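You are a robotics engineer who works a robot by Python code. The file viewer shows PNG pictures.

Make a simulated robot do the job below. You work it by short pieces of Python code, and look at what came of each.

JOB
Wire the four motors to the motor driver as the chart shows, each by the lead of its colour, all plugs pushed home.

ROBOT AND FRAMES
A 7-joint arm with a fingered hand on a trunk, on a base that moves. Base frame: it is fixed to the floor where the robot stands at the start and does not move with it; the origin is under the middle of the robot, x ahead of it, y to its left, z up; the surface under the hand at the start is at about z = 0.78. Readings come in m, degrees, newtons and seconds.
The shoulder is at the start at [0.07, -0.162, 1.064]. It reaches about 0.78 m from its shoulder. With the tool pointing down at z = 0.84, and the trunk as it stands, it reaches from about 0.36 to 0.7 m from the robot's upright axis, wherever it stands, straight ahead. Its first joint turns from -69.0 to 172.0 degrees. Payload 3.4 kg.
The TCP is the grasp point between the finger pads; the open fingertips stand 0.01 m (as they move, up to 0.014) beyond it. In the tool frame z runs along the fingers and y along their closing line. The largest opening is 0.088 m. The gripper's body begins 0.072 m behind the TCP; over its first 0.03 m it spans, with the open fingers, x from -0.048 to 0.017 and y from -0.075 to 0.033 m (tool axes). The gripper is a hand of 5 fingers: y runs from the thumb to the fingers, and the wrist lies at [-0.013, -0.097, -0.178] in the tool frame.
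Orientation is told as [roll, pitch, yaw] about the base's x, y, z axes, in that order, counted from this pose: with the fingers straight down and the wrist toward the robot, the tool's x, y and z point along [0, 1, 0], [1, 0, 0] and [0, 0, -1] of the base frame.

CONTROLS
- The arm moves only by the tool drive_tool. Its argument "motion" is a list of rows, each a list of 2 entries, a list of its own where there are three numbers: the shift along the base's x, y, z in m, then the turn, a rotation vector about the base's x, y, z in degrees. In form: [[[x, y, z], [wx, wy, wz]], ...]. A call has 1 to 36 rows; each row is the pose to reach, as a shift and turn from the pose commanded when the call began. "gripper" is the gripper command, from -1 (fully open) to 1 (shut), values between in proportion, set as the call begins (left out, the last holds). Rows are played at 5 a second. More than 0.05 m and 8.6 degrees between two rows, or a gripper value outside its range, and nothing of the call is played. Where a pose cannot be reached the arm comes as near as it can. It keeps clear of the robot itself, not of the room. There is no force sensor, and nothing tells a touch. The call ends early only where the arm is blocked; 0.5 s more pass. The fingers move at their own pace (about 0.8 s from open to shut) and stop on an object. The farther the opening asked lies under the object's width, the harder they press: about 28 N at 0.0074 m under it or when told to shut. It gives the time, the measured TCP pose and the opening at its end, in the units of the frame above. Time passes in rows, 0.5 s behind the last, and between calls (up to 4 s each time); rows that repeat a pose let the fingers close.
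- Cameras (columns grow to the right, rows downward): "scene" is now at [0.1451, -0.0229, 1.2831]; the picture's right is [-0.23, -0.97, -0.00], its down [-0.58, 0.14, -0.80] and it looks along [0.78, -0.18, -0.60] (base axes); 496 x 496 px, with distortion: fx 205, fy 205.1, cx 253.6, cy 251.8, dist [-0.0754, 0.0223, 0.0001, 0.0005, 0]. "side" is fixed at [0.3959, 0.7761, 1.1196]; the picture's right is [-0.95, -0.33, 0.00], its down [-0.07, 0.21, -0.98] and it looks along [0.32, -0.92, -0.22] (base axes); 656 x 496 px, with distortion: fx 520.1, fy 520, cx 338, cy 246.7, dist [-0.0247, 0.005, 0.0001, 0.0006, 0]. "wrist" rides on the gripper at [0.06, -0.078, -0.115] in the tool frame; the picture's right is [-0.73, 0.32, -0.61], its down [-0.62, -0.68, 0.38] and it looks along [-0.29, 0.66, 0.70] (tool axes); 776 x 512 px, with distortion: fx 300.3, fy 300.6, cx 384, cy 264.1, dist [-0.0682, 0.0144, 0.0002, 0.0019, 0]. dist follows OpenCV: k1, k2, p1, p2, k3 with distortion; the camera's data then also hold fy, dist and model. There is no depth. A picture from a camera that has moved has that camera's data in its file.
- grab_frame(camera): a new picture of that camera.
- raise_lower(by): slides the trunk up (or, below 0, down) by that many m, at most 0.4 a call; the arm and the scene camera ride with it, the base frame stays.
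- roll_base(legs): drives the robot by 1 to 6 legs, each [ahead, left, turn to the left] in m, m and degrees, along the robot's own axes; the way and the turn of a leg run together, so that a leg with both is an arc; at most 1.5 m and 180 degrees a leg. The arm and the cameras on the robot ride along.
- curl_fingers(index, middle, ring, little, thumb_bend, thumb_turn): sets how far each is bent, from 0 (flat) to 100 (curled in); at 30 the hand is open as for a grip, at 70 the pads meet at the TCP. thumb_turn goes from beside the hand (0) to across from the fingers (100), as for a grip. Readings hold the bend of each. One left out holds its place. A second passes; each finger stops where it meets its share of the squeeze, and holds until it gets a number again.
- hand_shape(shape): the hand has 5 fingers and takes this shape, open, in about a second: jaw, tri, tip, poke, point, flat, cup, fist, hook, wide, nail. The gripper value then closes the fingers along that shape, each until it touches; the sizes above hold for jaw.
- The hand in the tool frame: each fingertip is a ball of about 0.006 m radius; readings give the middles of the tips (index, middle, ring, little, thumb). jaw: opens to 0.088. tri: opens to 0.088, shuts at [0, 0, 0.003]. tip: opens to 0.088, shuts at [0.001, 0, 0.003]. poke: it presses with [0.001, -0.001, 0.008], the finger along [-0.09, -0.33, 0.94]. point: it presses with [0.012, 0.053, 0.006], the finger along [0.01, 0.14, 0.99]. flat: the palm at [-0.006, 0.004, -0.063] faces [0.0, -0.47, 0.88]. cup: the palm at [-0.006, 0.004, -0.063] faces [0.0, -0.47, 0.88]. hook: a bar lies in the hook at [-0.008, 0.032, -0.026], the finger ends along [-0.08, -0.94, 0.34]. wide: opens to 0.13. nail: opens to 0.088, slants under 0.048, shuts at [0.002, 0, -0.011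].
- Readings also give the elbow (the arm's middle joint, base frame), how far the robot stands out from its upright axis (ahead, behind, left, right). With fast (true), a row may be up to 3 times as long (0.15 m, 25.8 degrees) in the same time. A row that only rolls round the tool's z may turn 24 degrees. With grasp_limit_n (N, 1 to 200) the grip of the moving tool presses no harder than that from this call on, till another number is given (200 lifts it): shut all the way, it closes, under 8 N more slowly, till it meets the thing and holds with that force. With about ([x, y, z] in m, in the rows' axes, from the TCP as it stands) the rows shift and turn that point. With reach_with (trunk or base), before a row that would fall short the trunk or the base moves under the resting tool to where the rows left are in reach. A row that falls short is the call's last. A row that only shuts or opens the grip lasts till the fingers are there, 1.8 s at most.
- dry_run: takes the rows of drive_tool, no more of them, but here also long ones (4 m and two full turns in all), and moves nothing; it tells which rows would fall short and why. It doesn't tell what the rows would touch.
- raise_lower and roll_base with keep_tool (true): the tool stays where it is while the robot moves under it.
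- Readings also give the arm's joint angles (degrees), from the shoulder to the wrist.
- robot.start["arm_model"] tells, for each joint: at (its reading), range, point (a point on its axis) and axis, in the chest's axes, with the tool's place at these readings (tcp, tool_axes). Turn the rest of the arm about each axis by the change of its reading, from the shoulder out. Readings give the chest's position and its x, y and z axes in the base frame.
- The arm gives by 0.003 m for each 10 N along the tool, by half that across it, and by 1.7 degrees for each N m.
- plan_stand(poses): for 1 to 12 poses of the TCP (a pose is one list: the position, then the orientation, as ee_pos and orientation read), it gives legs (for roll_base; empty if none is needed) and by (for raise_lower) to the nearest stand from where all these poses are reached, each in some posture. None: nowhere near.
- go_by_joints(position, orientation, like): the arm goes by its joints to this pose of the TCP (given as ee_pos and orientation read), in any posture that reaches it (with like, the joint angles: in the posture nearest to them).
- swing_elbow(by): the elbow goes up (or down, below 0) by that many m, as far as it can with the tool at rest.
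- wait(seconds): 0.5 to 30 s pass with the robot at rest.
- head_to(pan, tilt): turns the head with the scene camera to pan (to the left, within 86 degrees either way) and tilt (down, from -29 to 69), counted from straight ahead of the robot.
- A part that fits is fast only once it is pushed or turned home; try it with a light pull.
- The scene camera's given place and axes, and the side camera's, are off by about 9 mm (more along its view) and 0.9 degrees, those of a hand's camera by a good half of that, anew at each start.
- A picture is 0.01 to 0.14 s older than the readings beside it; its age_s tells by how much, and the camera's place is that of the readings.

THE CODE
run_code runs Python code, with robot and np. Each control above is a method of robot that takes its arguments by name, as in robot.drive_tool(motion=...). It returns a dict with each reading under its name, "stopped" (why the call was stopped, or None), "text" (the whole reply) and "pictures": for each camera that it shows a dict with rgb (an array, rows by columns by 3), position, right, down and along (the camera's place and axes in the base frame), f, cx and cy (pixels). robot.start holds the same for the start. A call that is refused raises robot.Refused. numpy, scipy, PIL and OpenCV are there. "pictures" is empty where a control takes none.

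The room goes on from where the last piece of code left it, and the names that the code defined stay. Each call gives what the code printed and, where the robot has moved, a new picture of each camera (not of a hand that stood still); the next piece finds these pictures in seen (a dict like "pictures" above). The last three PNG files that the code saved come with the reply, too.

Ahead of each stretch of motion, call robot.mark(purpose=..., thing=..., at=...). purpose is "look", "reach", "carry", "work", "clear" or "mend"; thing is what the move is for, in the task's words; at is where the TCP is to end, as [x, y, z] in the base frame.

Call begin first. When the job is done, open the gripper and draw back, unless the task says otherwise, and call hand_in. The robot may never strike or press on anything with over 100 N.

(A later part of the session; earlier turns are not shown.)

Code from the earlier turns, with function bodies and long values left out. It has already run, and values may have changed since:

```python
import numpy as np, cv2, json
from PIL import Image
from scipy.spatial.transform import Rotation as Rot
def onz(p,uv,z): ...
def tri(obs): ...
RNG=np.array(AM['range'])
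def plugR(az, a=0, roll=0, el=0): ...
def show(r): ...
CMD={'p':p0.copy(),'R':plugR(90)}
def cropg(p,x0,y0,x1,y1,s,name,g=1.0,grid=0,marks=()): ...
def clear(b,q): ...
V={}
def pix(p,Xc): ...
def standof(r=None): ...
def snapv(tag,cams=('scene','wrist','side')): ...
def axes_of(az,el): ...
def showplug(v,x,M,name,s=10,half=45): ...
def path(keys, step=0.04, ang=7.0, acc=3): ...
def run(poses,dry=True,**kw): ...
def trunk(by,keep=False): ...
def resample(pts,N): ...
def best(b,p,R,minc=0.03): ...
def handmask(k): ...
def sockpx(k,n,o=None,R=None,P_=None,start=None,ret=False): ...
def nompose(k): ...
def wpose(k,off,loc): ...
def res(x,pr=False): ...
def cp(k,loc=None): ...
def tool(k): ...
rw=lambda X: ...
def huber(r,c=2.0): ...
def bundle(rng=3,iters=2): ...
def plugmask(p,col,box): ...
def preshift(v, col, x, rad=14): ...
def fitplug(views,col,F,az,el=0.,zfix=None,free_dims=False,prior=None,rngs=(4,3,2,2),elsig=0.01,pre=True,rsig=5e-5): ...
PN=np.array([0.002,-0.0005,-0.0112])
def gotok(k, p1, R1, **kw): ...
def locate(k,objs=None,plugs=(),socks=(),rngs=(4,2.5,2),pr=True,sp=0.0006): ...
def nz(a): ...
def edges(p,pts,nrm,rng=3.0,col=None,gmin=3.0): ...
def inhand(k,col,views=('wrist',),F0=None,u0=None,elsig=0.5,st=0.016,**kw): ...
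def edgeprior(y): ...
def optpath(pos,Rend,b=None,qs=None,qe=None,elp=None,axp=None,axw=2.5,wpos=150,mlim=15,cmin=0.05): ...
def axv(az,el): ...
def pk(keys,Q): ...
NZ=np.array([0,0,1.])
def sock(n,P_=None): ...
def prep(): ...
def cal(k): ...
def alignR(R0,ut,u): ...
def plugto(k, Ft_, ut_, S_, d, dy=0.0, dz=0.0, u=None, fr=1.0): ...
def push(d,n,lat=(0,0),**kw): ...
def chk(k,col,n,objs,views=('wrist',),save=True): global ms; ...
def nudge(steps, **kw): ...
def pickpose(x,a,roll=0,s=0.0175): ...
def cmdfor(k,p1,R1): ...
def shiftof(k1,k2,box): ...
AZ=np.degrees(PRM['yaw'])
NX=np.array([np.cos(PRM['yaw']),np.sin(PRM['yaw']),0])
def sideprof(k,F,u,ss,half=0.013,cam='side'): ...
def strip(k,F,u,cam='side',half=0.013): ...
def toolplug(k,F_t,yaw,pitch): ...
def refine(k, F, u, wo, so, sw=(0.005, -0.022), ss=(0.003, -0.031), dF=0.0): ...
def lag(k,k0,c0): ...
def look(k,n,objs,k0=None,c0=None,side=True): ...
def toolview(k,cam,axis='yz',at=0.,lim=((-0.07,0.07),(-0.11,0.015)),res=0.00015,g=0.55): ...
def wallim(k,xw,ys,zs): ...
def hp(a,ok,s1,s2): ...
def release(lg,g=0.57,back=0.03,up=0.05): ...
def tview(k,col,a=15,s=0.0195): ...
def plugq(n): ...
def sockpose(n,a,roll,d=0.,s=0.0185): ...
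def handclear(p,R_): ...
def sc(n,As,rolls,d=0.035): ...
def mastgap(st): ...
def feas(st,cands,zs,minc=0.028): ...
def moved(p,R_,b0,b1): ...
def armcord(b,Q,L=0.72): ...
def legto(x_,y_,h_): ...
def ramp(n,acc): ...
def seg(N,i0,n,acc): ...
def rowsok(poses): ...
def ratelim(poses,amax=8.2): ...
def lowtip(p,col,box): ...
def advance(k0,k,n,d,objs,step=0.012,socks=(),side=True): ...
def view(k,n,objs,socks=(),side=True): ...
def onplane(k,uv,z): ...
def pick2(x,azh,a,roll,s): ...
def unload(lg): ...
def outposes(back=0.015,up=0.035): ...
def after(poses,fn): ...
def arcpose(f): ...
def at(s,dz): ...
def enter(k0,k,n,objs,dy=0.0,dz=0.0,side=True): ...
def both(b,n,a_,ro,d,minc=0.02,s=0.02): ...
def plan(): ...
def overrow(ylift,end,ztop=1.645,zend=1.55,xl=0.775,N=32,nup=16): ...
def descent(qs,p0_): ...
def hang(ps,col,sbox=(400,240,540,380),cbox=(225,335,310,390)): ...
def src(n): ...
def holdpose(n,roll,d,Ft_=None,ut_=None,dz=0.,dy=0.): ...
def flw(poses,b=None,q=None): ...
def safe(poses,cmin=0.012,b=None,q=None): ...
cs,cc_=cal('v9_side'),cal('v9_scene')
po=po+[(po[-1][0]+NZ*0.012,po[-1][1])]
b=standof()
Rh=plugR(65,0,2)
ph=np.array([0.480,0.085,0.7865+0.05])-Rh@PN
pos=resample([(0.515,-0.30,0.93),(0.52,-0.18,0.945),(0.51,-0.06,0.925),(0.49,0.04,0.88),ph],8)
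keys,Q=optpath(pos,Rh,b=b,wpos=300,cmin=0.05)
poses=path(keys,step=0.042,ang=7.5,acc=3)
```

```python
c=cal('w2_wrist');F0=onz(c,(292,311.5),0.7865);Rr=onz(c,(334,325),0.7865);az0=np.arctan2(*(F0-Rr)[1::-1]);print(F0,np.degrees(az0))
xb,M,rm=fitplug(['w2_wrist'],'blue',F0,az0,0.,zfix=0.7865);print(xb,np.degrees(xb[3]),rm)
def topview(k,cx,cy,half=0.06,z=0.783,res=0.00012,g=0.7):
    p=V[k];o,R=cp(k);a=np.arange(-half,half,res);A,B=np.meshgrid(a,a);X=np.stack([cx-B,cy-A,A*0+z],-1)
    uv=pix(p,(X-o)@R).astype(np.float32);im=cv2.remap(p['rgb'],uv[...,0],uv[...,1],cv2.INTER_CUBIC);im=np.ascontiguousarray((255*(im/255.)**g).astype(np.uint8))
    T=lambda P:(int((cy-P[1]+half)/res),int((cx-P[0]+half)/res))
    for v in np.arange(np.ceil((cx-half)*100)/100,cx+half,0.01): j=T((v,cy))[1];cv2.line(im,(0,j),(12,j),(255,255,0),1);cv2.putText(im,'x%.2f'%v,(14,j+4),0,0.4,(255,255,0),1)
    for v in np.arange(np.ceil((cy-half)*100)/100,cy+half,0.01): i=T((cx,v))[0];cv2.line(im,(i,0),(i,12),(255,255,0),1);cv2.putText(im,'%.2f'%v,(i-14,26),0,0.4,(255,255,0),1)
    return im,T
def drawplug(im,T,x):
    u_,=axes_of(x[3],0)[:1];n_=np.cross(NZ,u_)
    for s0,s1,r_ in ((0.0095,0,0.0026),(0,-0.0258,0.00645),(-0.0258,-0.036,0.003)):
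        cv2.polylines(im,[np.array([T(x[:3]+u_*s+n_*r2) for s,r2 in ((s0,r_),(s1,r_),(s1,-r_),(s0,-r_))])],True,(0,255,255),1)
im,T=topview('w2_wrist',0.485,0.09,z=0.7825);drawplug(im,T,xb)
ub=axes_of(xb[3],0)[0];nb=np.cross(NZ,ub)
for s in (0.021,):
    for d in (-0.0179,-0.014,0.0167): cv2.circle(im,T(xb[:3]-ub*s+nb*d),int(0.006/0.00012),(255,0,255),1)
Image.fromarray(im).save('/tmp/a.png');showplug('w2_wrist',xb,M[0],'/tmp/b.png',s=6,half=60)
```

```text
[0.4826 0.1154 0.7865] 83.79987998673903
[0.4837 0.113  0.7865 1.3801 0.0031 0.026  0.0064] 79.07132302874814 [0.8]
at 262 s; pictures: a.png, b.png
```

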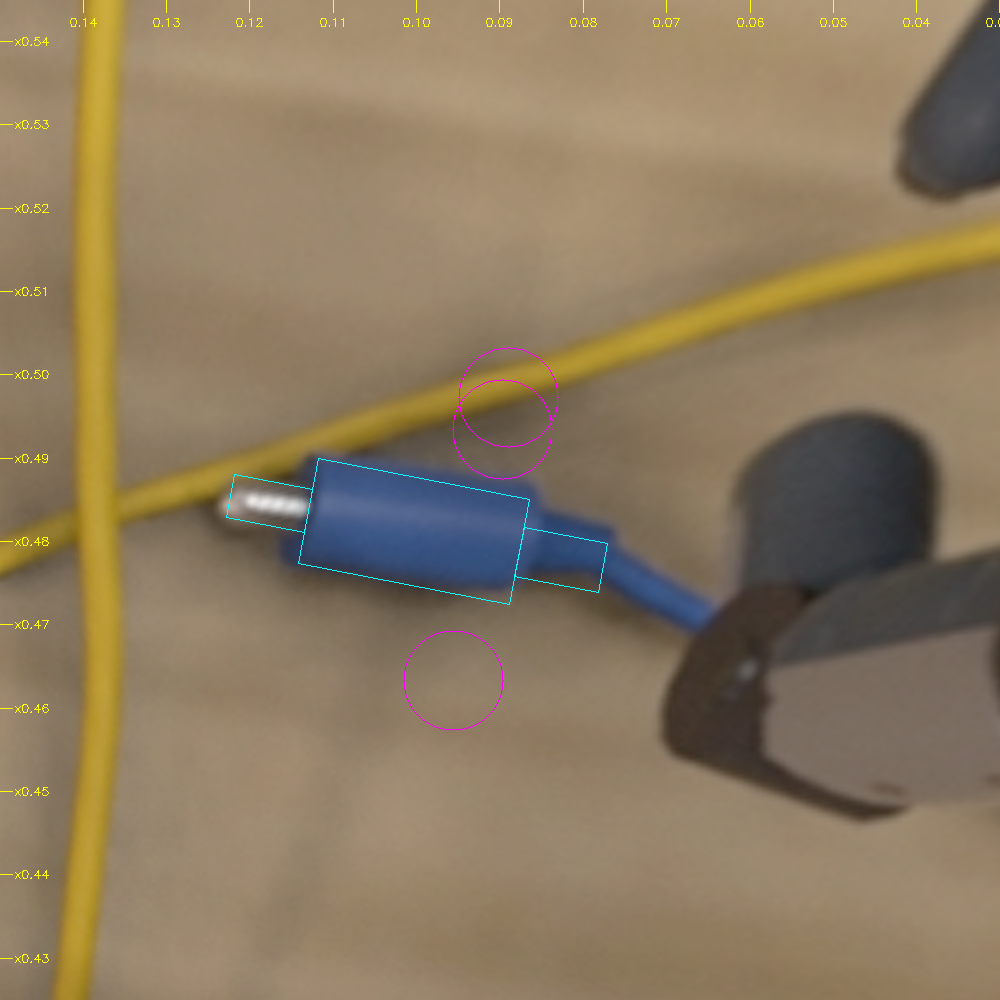

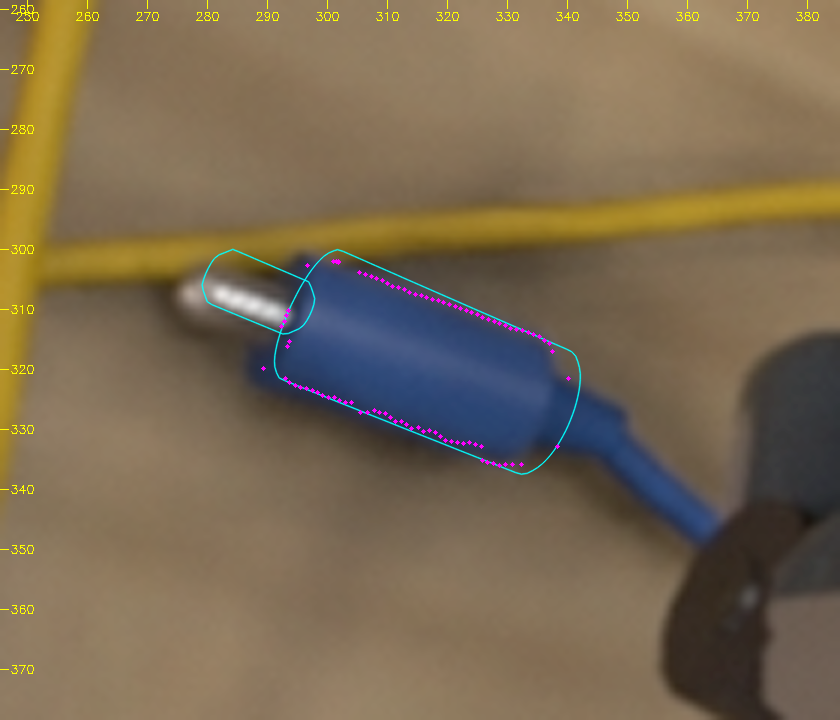

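```python
xb,M,rm=fitplug(['w2_wrist'],'blue',F0,np.radians(80),0.,zfix=0.7865,pre=False,rngs=(3,2,2));print(xb,np.degrees(xb[3]),rm,RNG[5],PN)
ub=axes_of(xb[3],0)[0];nb=np.cross(NZ,ub)
pp,Rp=pick2(xb,75,0,0,0.0215);pp=pp+nb*0.003-NZ*0.0016
k1=cmdfor('w2',pp+NZ*0.024,Rp);k2=cmdfor('w2',pp+NZ*0.014,Rp)
poses=path([k1,k2],step=0.012,ang=5,acc=2);print(len(poses))
if safe(poses):
    robot.mark(purpose='reach',thing='blue lead',at=[float(v) for v in pp])
    r=run(poses,gripper=0.56);show(r)
    snapv('w3');ms=locate('w3',('SH','DRV','BASE'))
    xb2,M,rm=fitplug(['w3_wrist'],'blue',xb[:3],xb[3],0.,zfix=0.7865,pre=False,rngs=(3,2,2));print(xb2,np.degrees(xb2[3]),rm)
    im,T=topview('w3_wrist',0.485,0.09,z=0.7825);drawplug(im,T,xb2);t,Rt=tool('w3')
    for i in (0,4):
        P=t+Rt@np.array(r['fingertips'][i]);cv2.circle(im,T(P),50,(255,0,255),1);print((P-xb2[:3])@np.array([ub,nb,NZ]).T*1000)
    Image.fromarray(im).save('/tmp/a.png');showplug('w3_wrist',xb2,M[0],'/tmp/b.png',s=6,half=60)
```

```text
[0.4826 0.116  0.7865 1.4441 0.0025 0.026  0.0064] 82.74338403022871 [0.14] [-81.  81.] [ 0.002  -0.0005 -0.0112]
5
chart clearance (0.174, 'fore') 4 end q [  42.    9. -134.   65. -152.   71.  -14.] min margin 4 err 0.0
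stopped None
time_s 263.7
ee_pos [0.4785, 0.0934, 0.7873]
orientation [0.3, 0.0, -14.8]
gripper_width 0.0194
bend [71.0, 93.0, 95.0, 96.0, 50.0, 100.0]
fingertips [[0.003, 0.0153, -0.0098], [-0.0072, -0.0037, -0.0396], [-0.0211, -0.0062, -0.0459], [-0.0298, -0.0067, -0.0519], [0.0013, -0.0161, -0.0123]]
joint angles [43.3, 8.8, -135.6, 65.2, -150.8, 70.5, -13.7]
elbow [0.471, 0.0058, 1.1915]
robot x, y, heading [0.1446, -0.0202, 40.1]
chest position [0.1484, -0.019, 1.4283]
locate w3_wrist [-0.16 -1.11  0.41] [ 0.01  0.02 -0.01] sd [0.23 0.17 0.22] n 127 med 0.5
[0.4827 0.1158 0.7865 1.44   0.0021 0.026  0.0065] 82.50592255302088 [0.2]
[-22.7438 -12.9254  11.016 ]
[-20.3149  18.4278  13.5009]
at 264 s; pictures: scene, wrist, side, a.png, b.png
```

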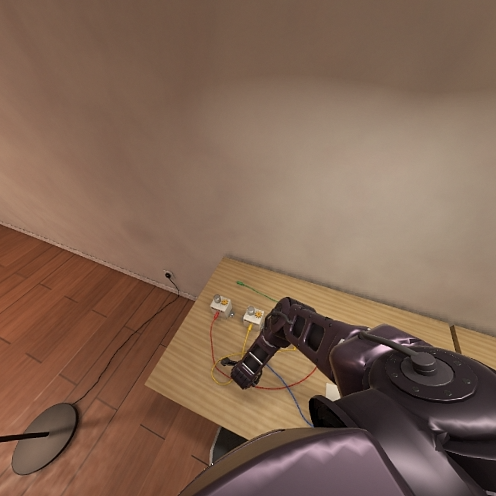

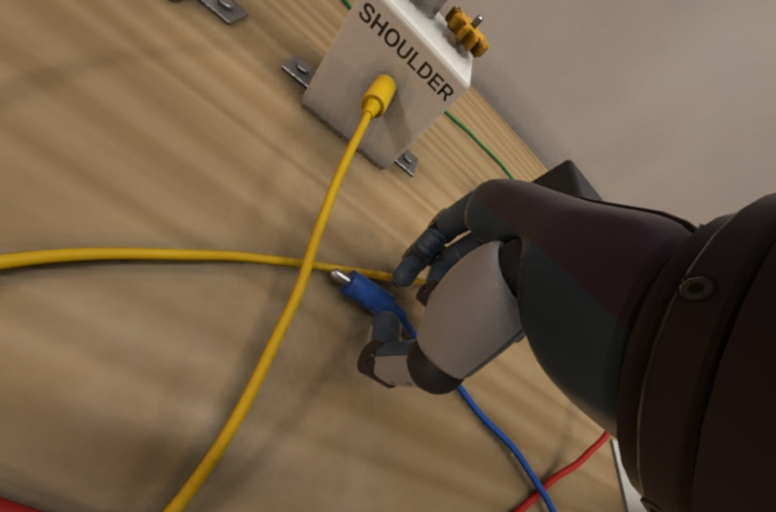

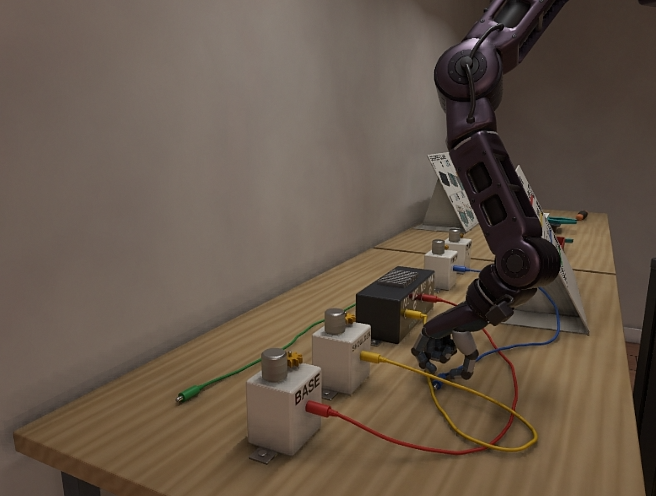

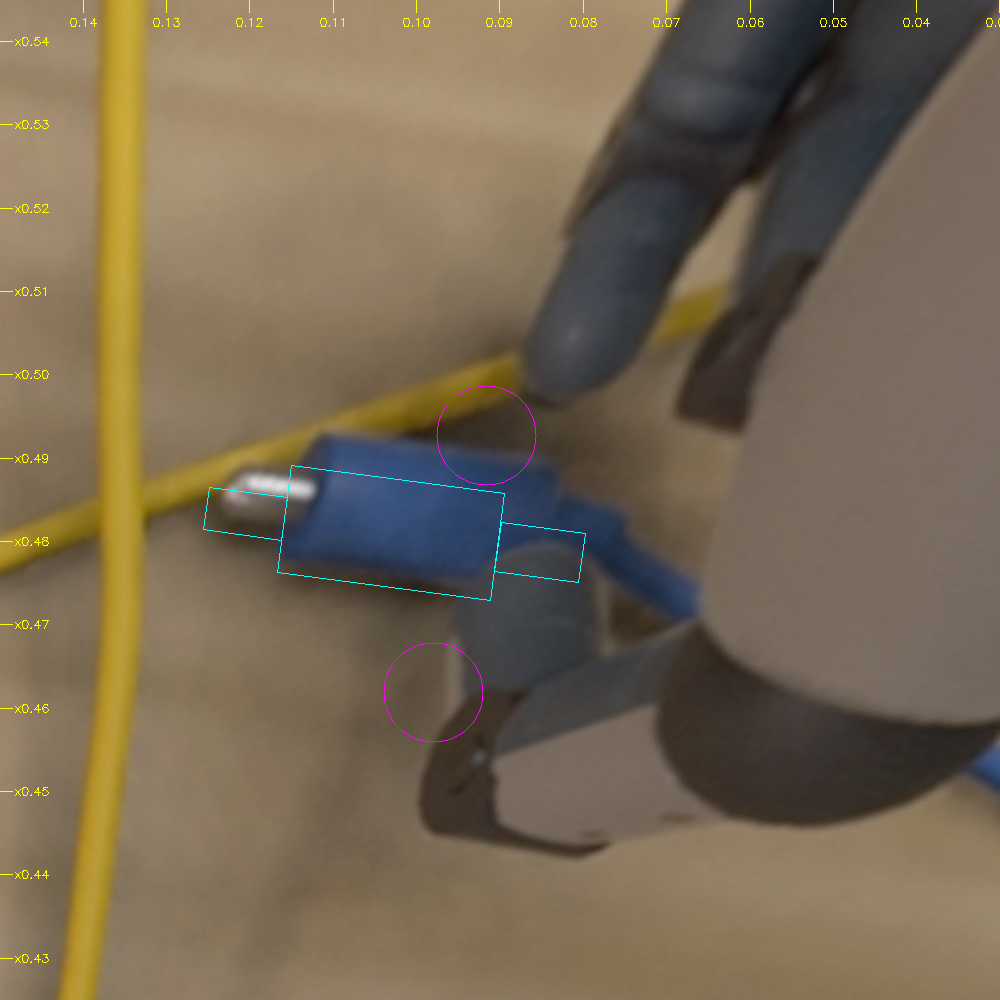

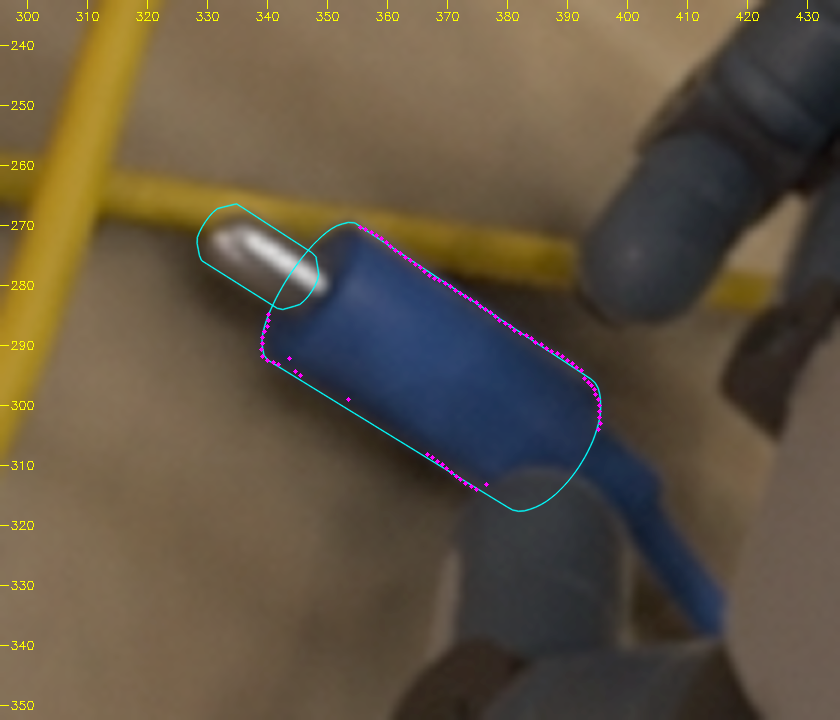

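```python
p1=CMD['p']+ub*0.0013+nb*0.0015;R1=Rot.from_rotvec(-ub*1.0,degrees=True).as_matrix()@CMD['R']
poses=[(p1-NZ*d,R1) for d in (0.004,0.009,0.0122,0.0137)]
if safe(poses):
    r=run(poses);show(r)
    snapv('w4');ms=locate('w4',('SH','DRV','BASE'))
    xb3,M,rm=fitplug(['w4_wrist'],'blue',xb2[:3],xb2[3],0.,zfix=0.7865,pre=False,rngs=(3,2,2));print(xb3,np.degrees(xb3[3]),rm)
    t,Rt=tool('w4');ub=axes_of(xb3[3],0)[0];nb=np.cross(NZ,ub)
    for i in (0,4): P=t+Rt@np.array(r['fingertips'][i]);print((P-xb3[:3])@np.array([ub,nb,NZ]).T*1000)
    showplug('w4_wrist',xb3,M[0],'/tmp/a.png',s=6,half=70);cropg(V['w4_side'],400,330,500,410,10,'/tmp/b.png',g=0.7)
```

```text
chart clearance (0.173, 'fore') 2 end q [  40.    6. -135.   58. -151.   69.  -14.] min margin 10 err 0.04
stopped None
time_s 265.0
ee_pos [0.4746, 0.0934, 0.774]
orientation [0.3, -1.1, -14.8]
gripper_width 0.0199
bend [71.0, 93.0, 95.0, 96.0, 50.0, 100.0]
fingertips [[0.0018, 0.0156, -0.011], [-0.0072, -0.0037, -0.0396], [-0.0211, -0.0062, -0.0459], [-0.0298, -0.0067, -0.0519], [0.0013, -0.0161, -0.0123]]
joint angles [40.4, 6.3, -135.6, 58.6, -150.8, 68.9, -14.5]
elbow [0.453, 0.0091, 1.1807]
robot x, y, heading [0.1446, -0.0202, 40.1]
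chest position [0.1475, -0.0201, 1.429]
locate w4_wrist [ 0.27  0.29 -0.23] [0.03 0.04 0.02] sd [0.24 0.17 0.22] n 117 med 0.44
[0.4847 0.1162 0.7865 1.262  0.0022 0.026  0.0064] 72.30917470357308 [0.2]
[-21.7283 -12.4409  -0.4861]
[-23.8332  19.2126   0.1886]
at 265 s; pictures: scene, wrist, side, a.png, b.png
```

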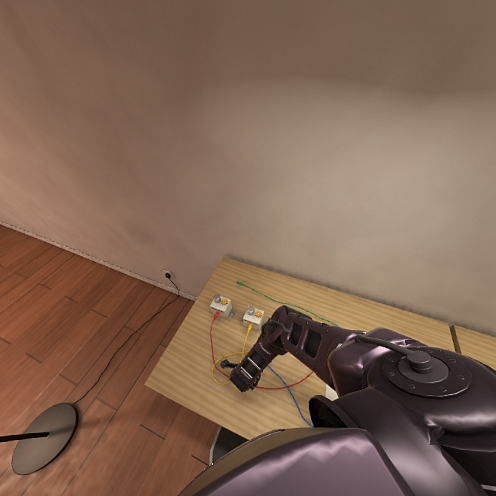

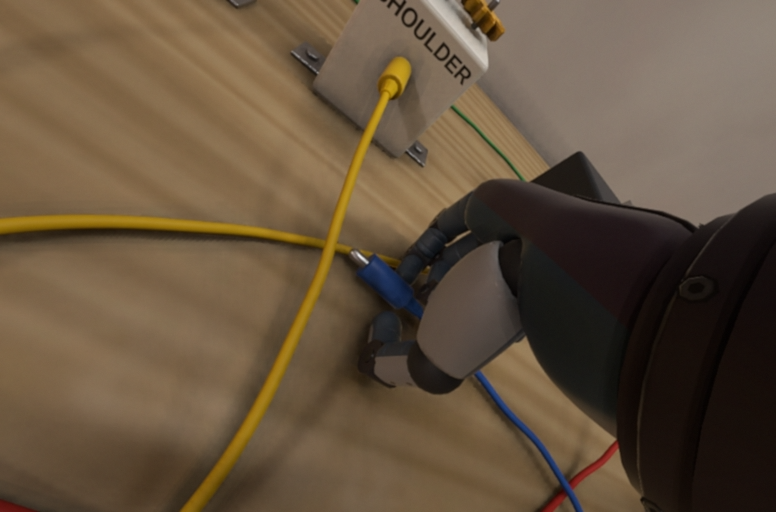

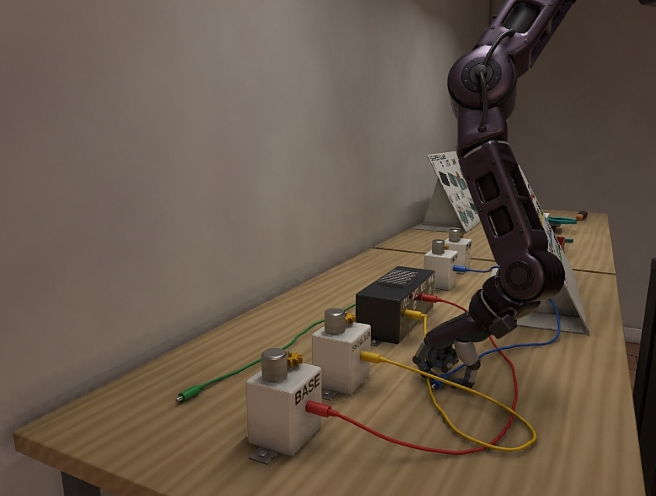

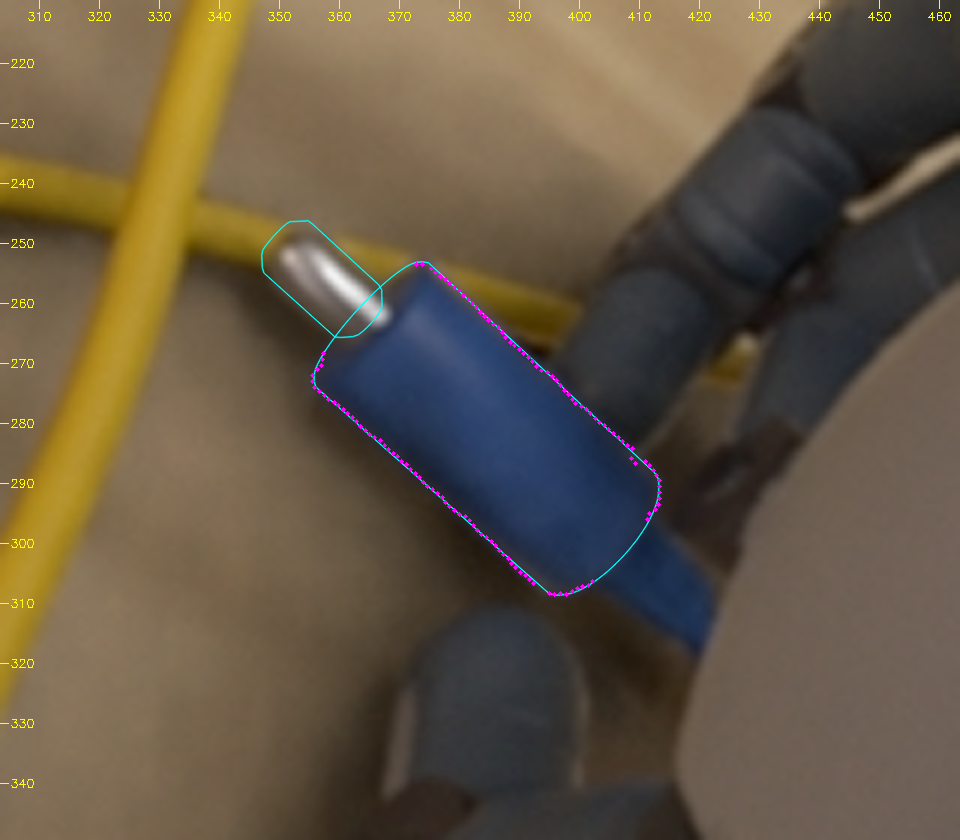

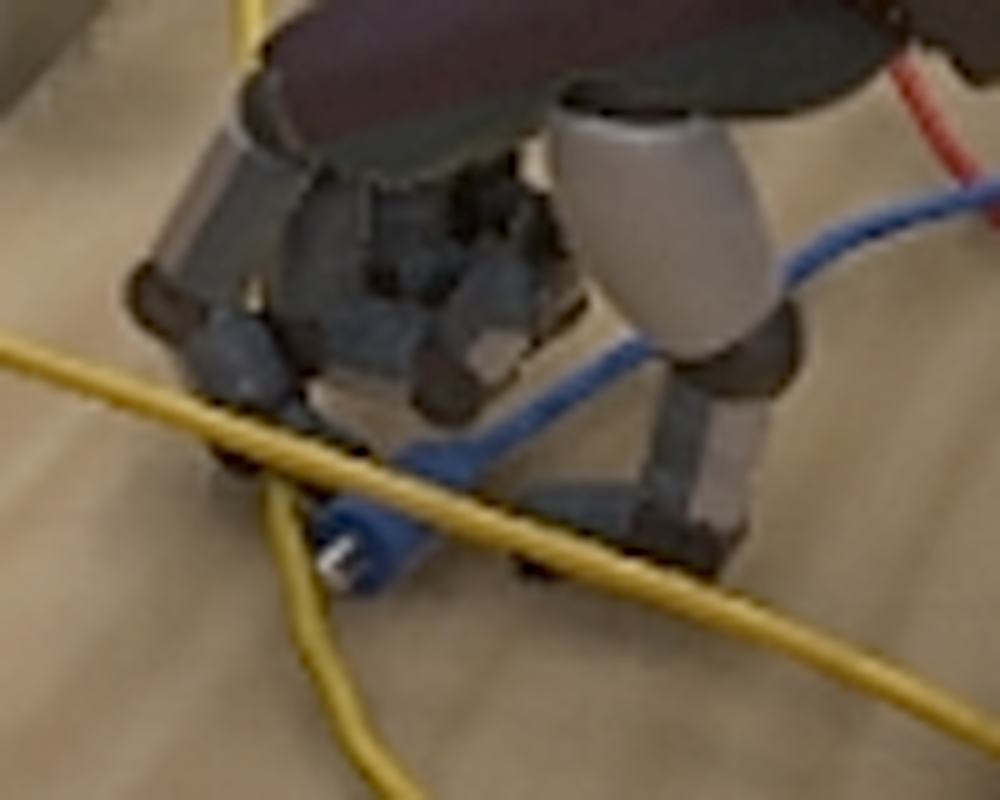

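```python
p1=CMD['p'].copy();R1=CMD['R'].copy();d=ub*0.0016-nb*0.0026
r=run([(p1+d*f,R1) for f in (0.3,0.65,1.0,1.0,1.0)],gripper=1,grasp_limit_n=5);show(r)
snapv('w5');ms=locate('w5',('SH','DRV','BASE'))
xb4,M,rm=fitplug(['w5_wrist'],'blue',xb3[:3],xb3[3],0.,zfix=0.7865,pre=False,rngs=(4,3,2,2));print(xb4,np.degrees(xb4[3]),rm)
t,Rt=tool('w5');ub=axes_of(xb4[3],0)[0];nb=np.cross(NZ,ub)
for i in (0,4): P=t+Rt@np.array(r['fingertips'][i]);print((P-xb4[:3])@np.array([ub,nb,NZ]).T*1000)
showplug('w5_wrist',xb4,M[0],'/tmp/a.png',s=6,half=70)
```

```text
stopped None
time_s 266.6
ee_pos [0.4788, 0.0942, 0.7744]
orientation [0.3, -1.2, -14.8]
gripper_width 0.0106
bend [74.0, 97.0, 98.0, 99.0, 50.0, 100.0]
fingertips [[0.0029, 0.0102, -0.0113], [-0.0068, -0.0033, -0.0457], [-0.0207, -0.0059, -0.05], [-0.0298, -0.0063, -0.0548], [0.0017, -0.011, -0.0125]]
joint angles [40.5, 6.5, -135.6, 58.1, -150.7, 68.5, -14.8]
elbow [0.4547, 0.0115, 1.1818]
robot x, y, heading [0.1446, -0.0202, 40.1]
chest position [0.1476, -0.0204, 1.4289]
locate w5_wrist [ 0.03 -0.46 -0.09] [ 0.03  0.04 -0.02] sd [0.24 0.17 0.22] n 117 med 0.39
[ 0.4836  0.1155  0.7865  1.2999 -0.0004  0.026   0.0064] 74.4779598355369 [0.26]
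[-19.2127 -10.8155  -0.4305]
[-20.658   10.39     0.3166]
at 267 s; pictures: scene, wrist, side, a.png
```

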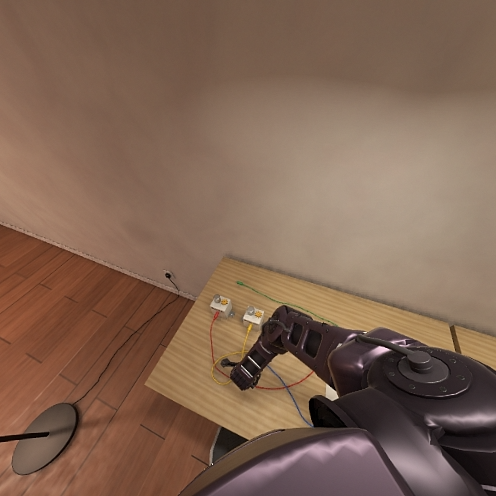

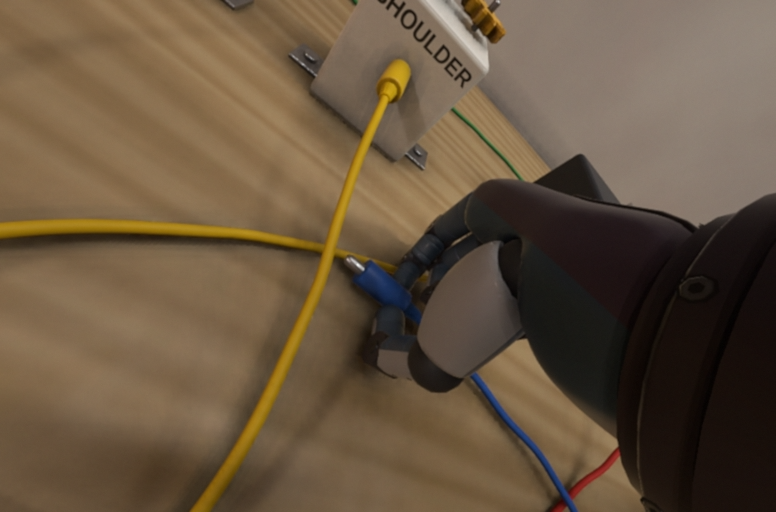

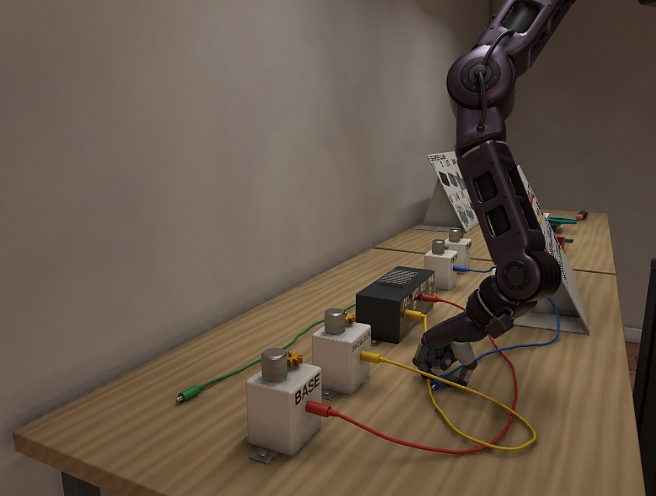

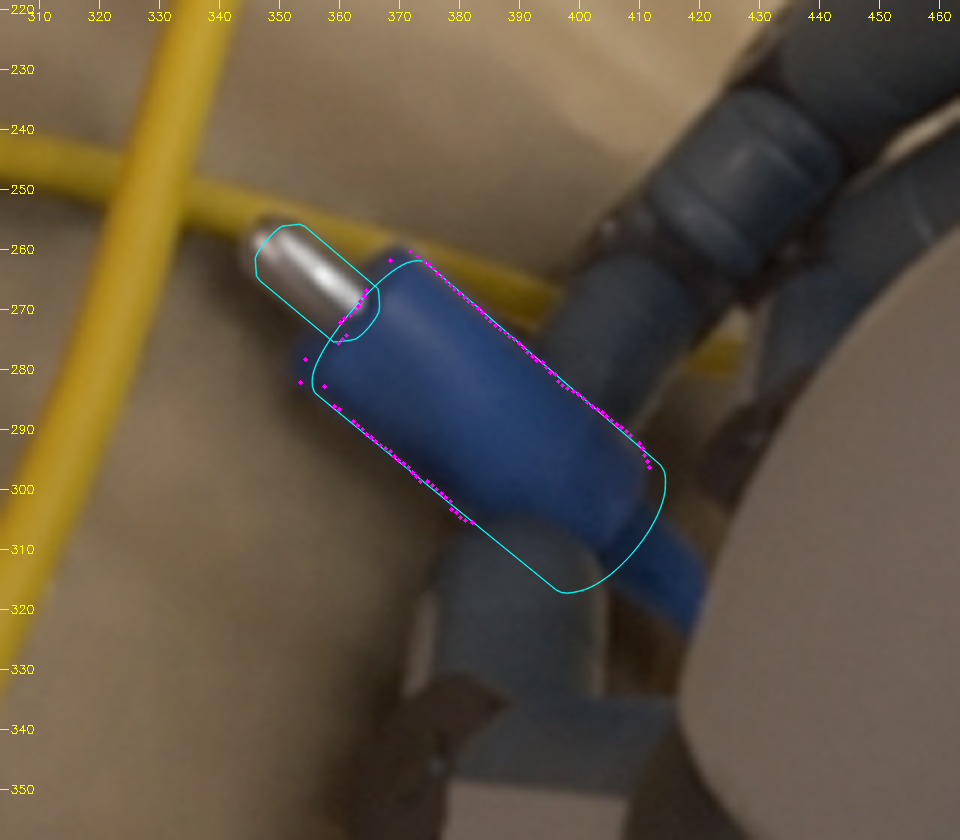

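```python
robot.mark(purpose='carry',thing='blue lead',at=[float(v) for v in sockpose('M4',0,19,0,0.021)[0]])
p1=CMD['p'].copy();R1=CMD['R'].copy()
poses=[(p1+NZ*z-ub*s+nb*s*0.2,R1) for z,s in ((0.004,0),(0.011,0.0005),(0.019,0.002),(0.027,0.005),(0.036,0.009),(0.044,0.013))]
r=run(poses,grasp_limit_n=11);show(r)
snapv('w6');ms=locate('w6',('SH','DRV','BASE'))
x,M,F_,u_=inhand('w6','blue',('wrist',),(0.0235,0,-0.012),(1,0,0),elsig=0.05);showplug('w6_wrist',x,M[0],'/tmp/a.png',s=6,half=70);cropg(V['w6_side'],400,290,520,400,10,'/tmp/b.png',g=0.7);
```

```text
stopped None
time_s 268.4
ee_pos [0.4728, 0.0828, 0.8185]
orientation [0.3, -1.1, -14.8]
gripper_width 0.0084
bend [74.0, 100.0, 100.0, 100.0, 50.0, 100.0]
fingertips [[0.0046, 0.0082, -0.0111], [-0.0066, -0.0015, -0.0495], [-0.0211, -0.0038, -0.0548], [-0.0307, -0.0051, -0.0587], [0.002, -0.0117, -0.0116]]
joint angles [47.2, 12.2, -136.1, 77.5, -151.8, 78.0, -10.2]
elbow [0.4952, 0.004, 1.207]
robot x, y, heading [0.1446, -0.0202, 40.1]
chest position [0.1477, -0.0192, 1.4296]
locate w6_wrist [ 0.18 -0.17 -0.67] [0.03 0.04 0.  ] sd [0.24 0.21 0.23] n 153 med 0.42
w6 ('wrist',) F [0.4774 0.1067 0.8297] az,el [78.8  1. ] | tool F [ 0.0243 -0.0013 -0.0115] yaw,pitch [-3.6 -0.8] pinch at 0.0218 [ 0.     -0.0112] [0.08] r 0.00649
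at 268 s; pictures: scene, wrist, side, a.png, b.png
```

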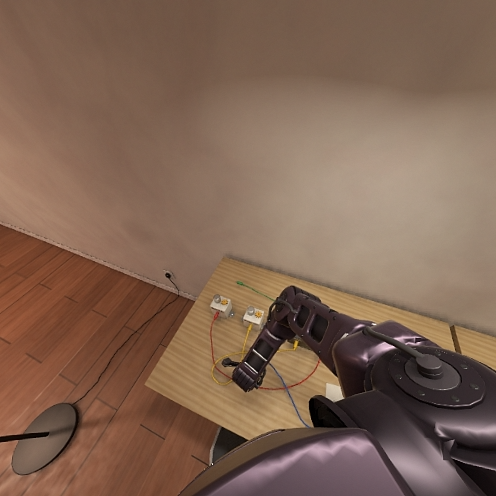

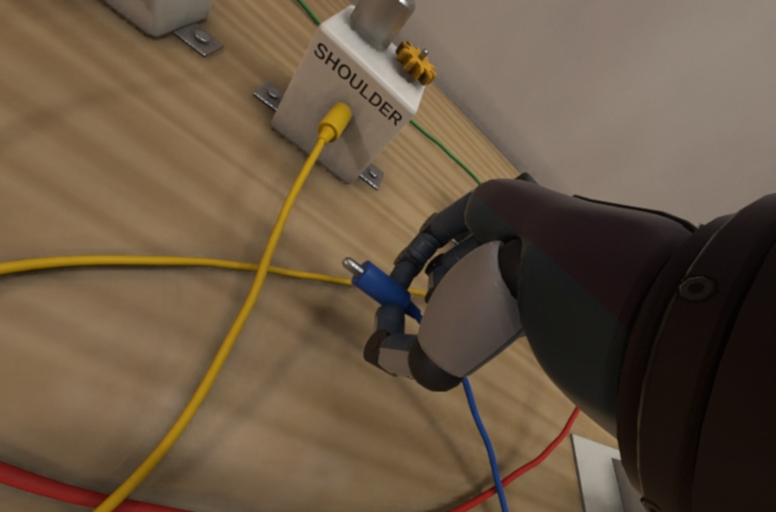

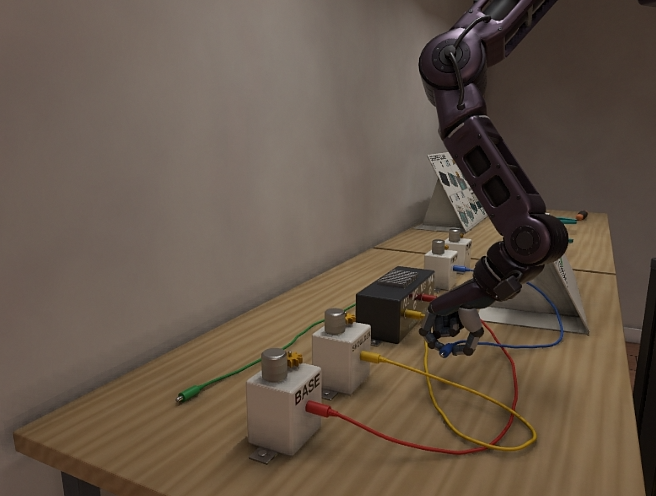

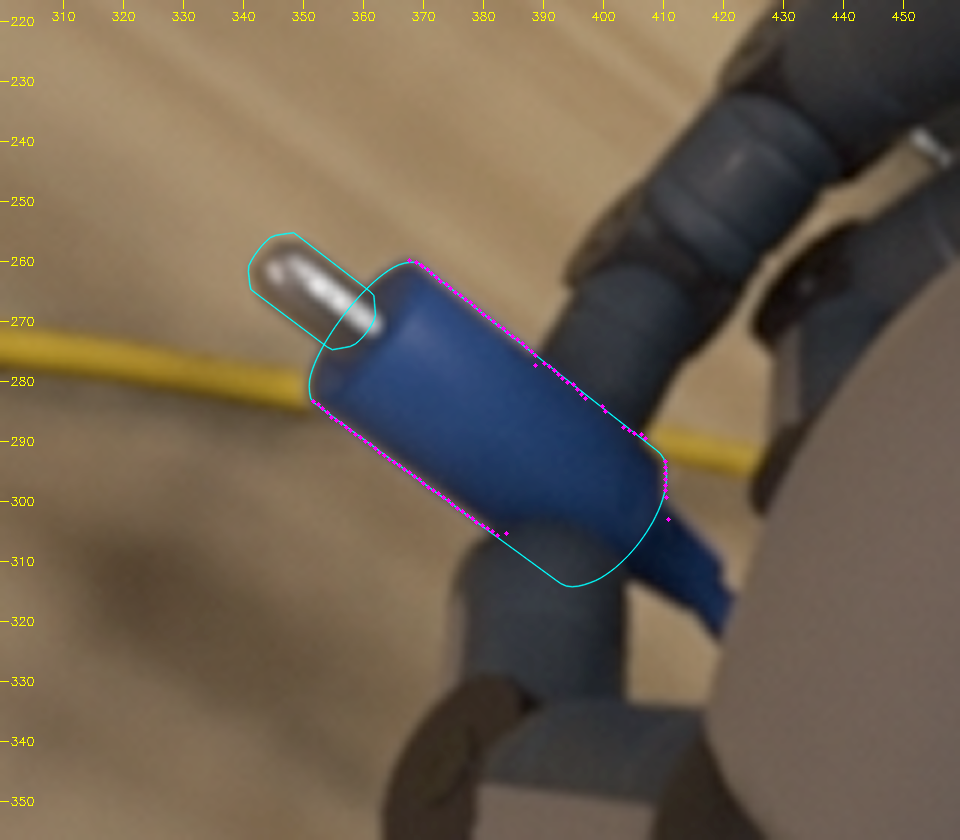

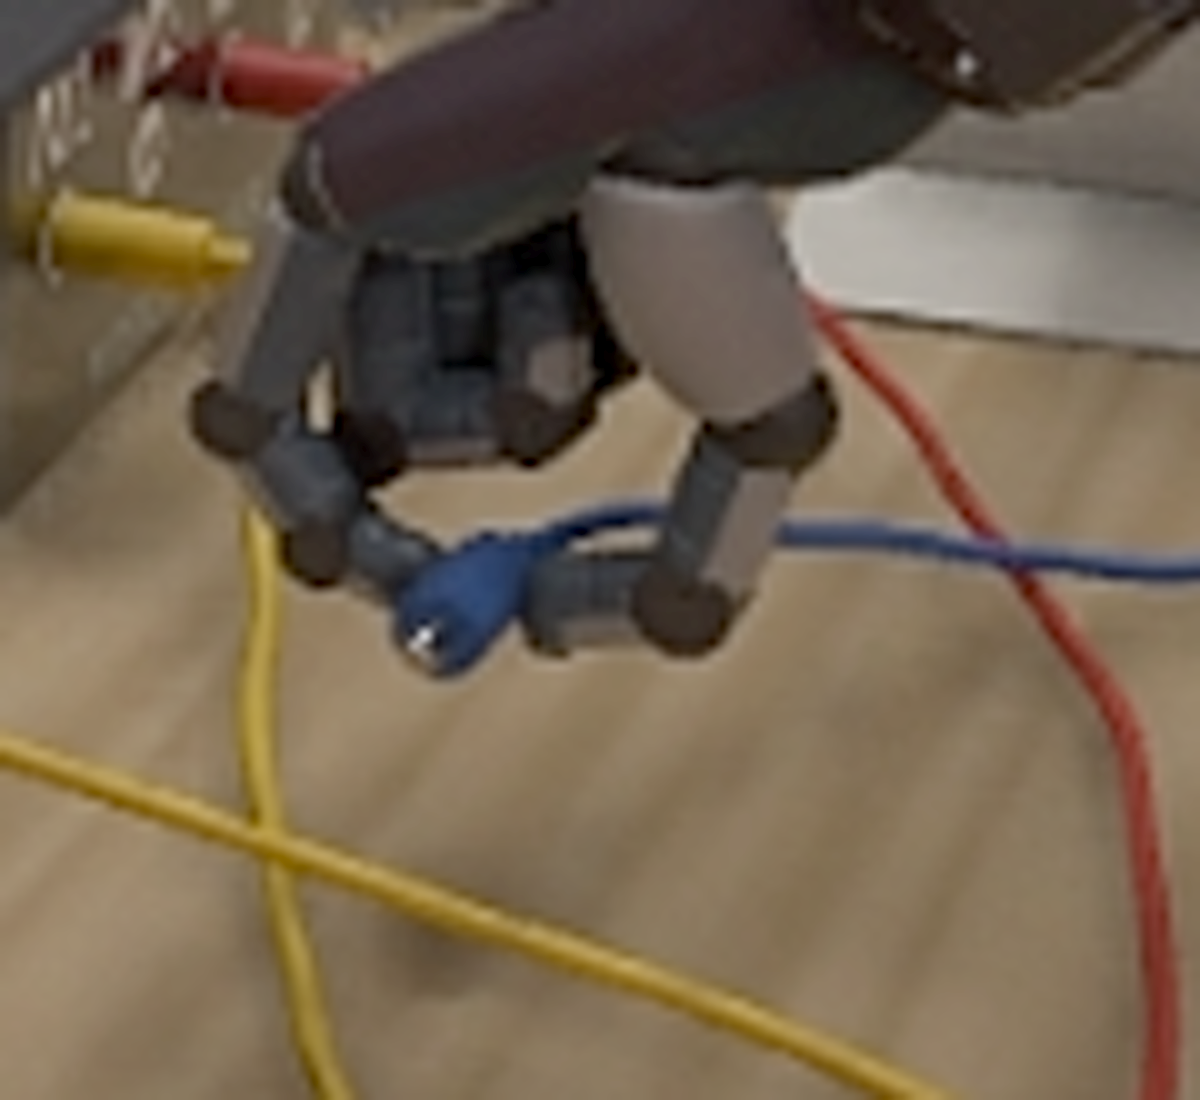

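```python
Ft,UP=F_,u_
im=toolview('w6','side','yz',0.003,lim=((-0.07,0.07),(-0.075,0.02)),res=0.00013)
for ro,col in ((0,(255,255,255)),(10,(0,255,0)),(20,(255,0,255))):
    R_=plugR(0,0,ro)
    for sg in (-1,1):
        P=R_.T@np.array([0,sg*0.0481,0])+np.array([0,-0.0008,-0.0113]);cv2.circle(im,(int((P[1]+0.07)/0.00013),int((P[2]+0.075)/0.00013)),int(0.00645/0.00013),col,2)
Image.fromarray(im).save('/tmp/a.png')
```

```text
w6 view dir in tool [-0.856   0.3224  0.4041]
at 268 s; pictures: a.png
```

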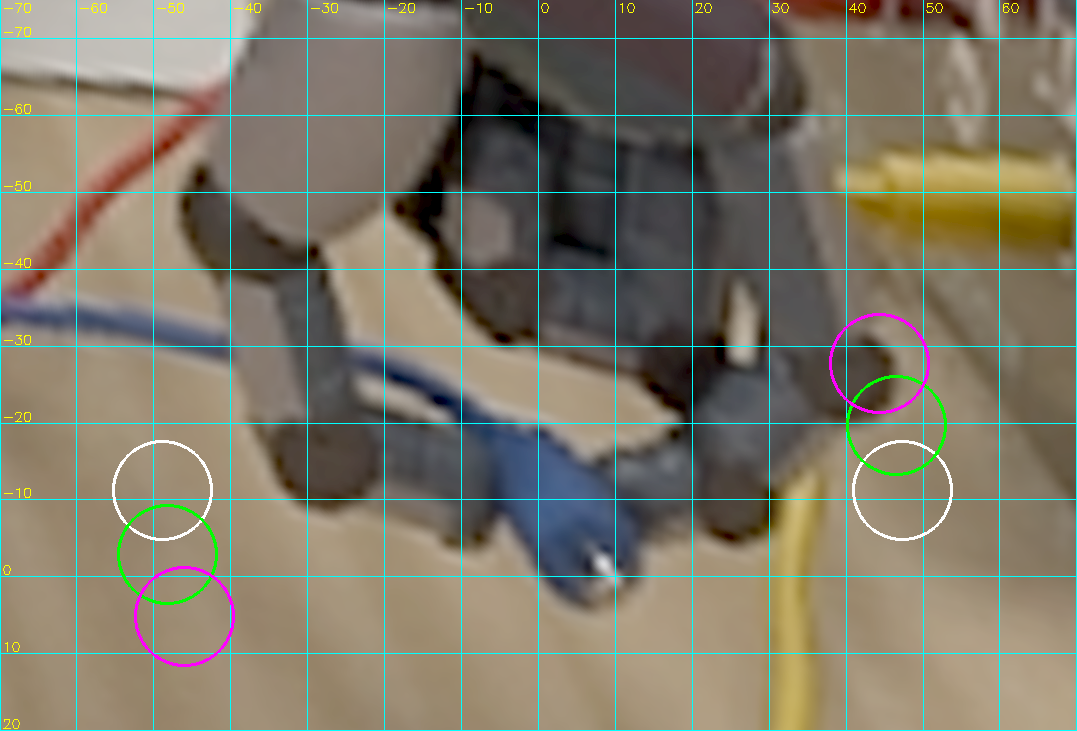

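```python
b=standof()
kE=cmdfor('w6',*holdpose('M4',9,0.028));kA=cmdfor('w6',*holdpose('M4',9,0.028,dz=0.022,dy=0.008))
pos=resample([(0.468,0.05,0.85),(0.472,-0.02,0.868),(0.485,-0.09,0.872),(0.492,-0.15,0.858),kA[0]],8)
keys,Q=optpath(pos,kA[1],b=b,wpos=400,cmin=0.04,elp=np.zeros(8),axp=axv(np.linspace(70,AZ,8),np.zeros(8)),axw=3);pk(keys,Q)
poses=path(keys+[kE],step=0.028,ang=6.5,acc=3);print(len(poses),rowsok(poses))
if safe(poses,0.025):
    robot.mark(purpose='carry',thing='blue lead',at=[float(v) for v in kE[0]])
    r=run(poses);show(r);print(clear(standof(),np.array(r['joint angles'])))
    F,u=view('w7','M4',('DRV','EL','CL'))
    cropg(V['w7_side'],380,180,600,400,5,'/tmp/b.png',g=0.8)
    Image.fromarray(strip('w7',sock('EL'),NX,'wrist')).save('/tmp/c.png')
```

```text
[0.468 0.06  0.843] [  53.   24. -133.   91. -147.   68.   -7.] az,el [67.  1.]
[0.469 0.029 0.858] [  55.   33. -131.   98. -144.   63.   -3.] az,el [57.  0.]
[ 0.471 -0.007  0.866] [  55.   40. -131.  101. -141.   60.    1.] az,el [46. -2.]
[ 0.475 -0.043  0.87 ] [  54.   45. -130.  103. -139.   59.    6.] az,el [36. -4.]
[ 0.483 -0.078  0.872] [  53.   49. -130.  103. -136.   58.   11.] az,el [24. -4.]
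[ 0.488 -0.114  0.869] [  51.   53. -129.  101. -132.   57.   16.] az,el [13. -4.]
[ 0.492 -0.148  0.859] [  48.   54. -128.   97. -129.   54.   21.] az,el [ 2. -3.]
[ 0.492 -0.174  0.835] [  43.   53. -126.   89. -126.   50.   26.] az,el [-7.  0.]
18 (np.float64(0.0222963930108226), np.float64(6.515281640740591))
chart clearance (0.044, 'fore') 17 end q [  36.   51. -120.   83. -127.   49.   22.] min margin 4 err 0.04
stopped None
time_s 272.5
ee_pos [0.4949, -0.185, 0.8148]
orientation [-1.4, 9.0, -100.2]
gripper_width 0.008
bend [74.0, 100.0, 100.0, 100.0, 50.0, 100.0]
fingertips [[0.0046, 0.0082, -0.0111], [-0.0066, -0.0015, -0.0495], [-0.0211, -0.0038, -0.0548], [-0.0307, -0.0051, -0.0587], [0.002, -0.0117, -0.0116]]
joint angles [34.8, 52.0, -117.2, 82.8, -127.1, 50.7, 20.8]
elbow [0.5351, -0.2034, 1.2502]
robot x, y, heading [0.1446, -0.0202, 40.1]
chest position [0.1477, -0.0219, 1.428]
(0.044, 'fore')
locate w7_wrist [0.04 1.06 0.5 ] [ 0.05 -0.01  0.05] sd [0.11 0.16 0.12] n 127 med 0.32
rel [-27.2  -0.9  -0.1] az,el [-6.4 -0. ]
at 272 s; pictures: scene, wrist, side, a.png, b.png, c.png
```

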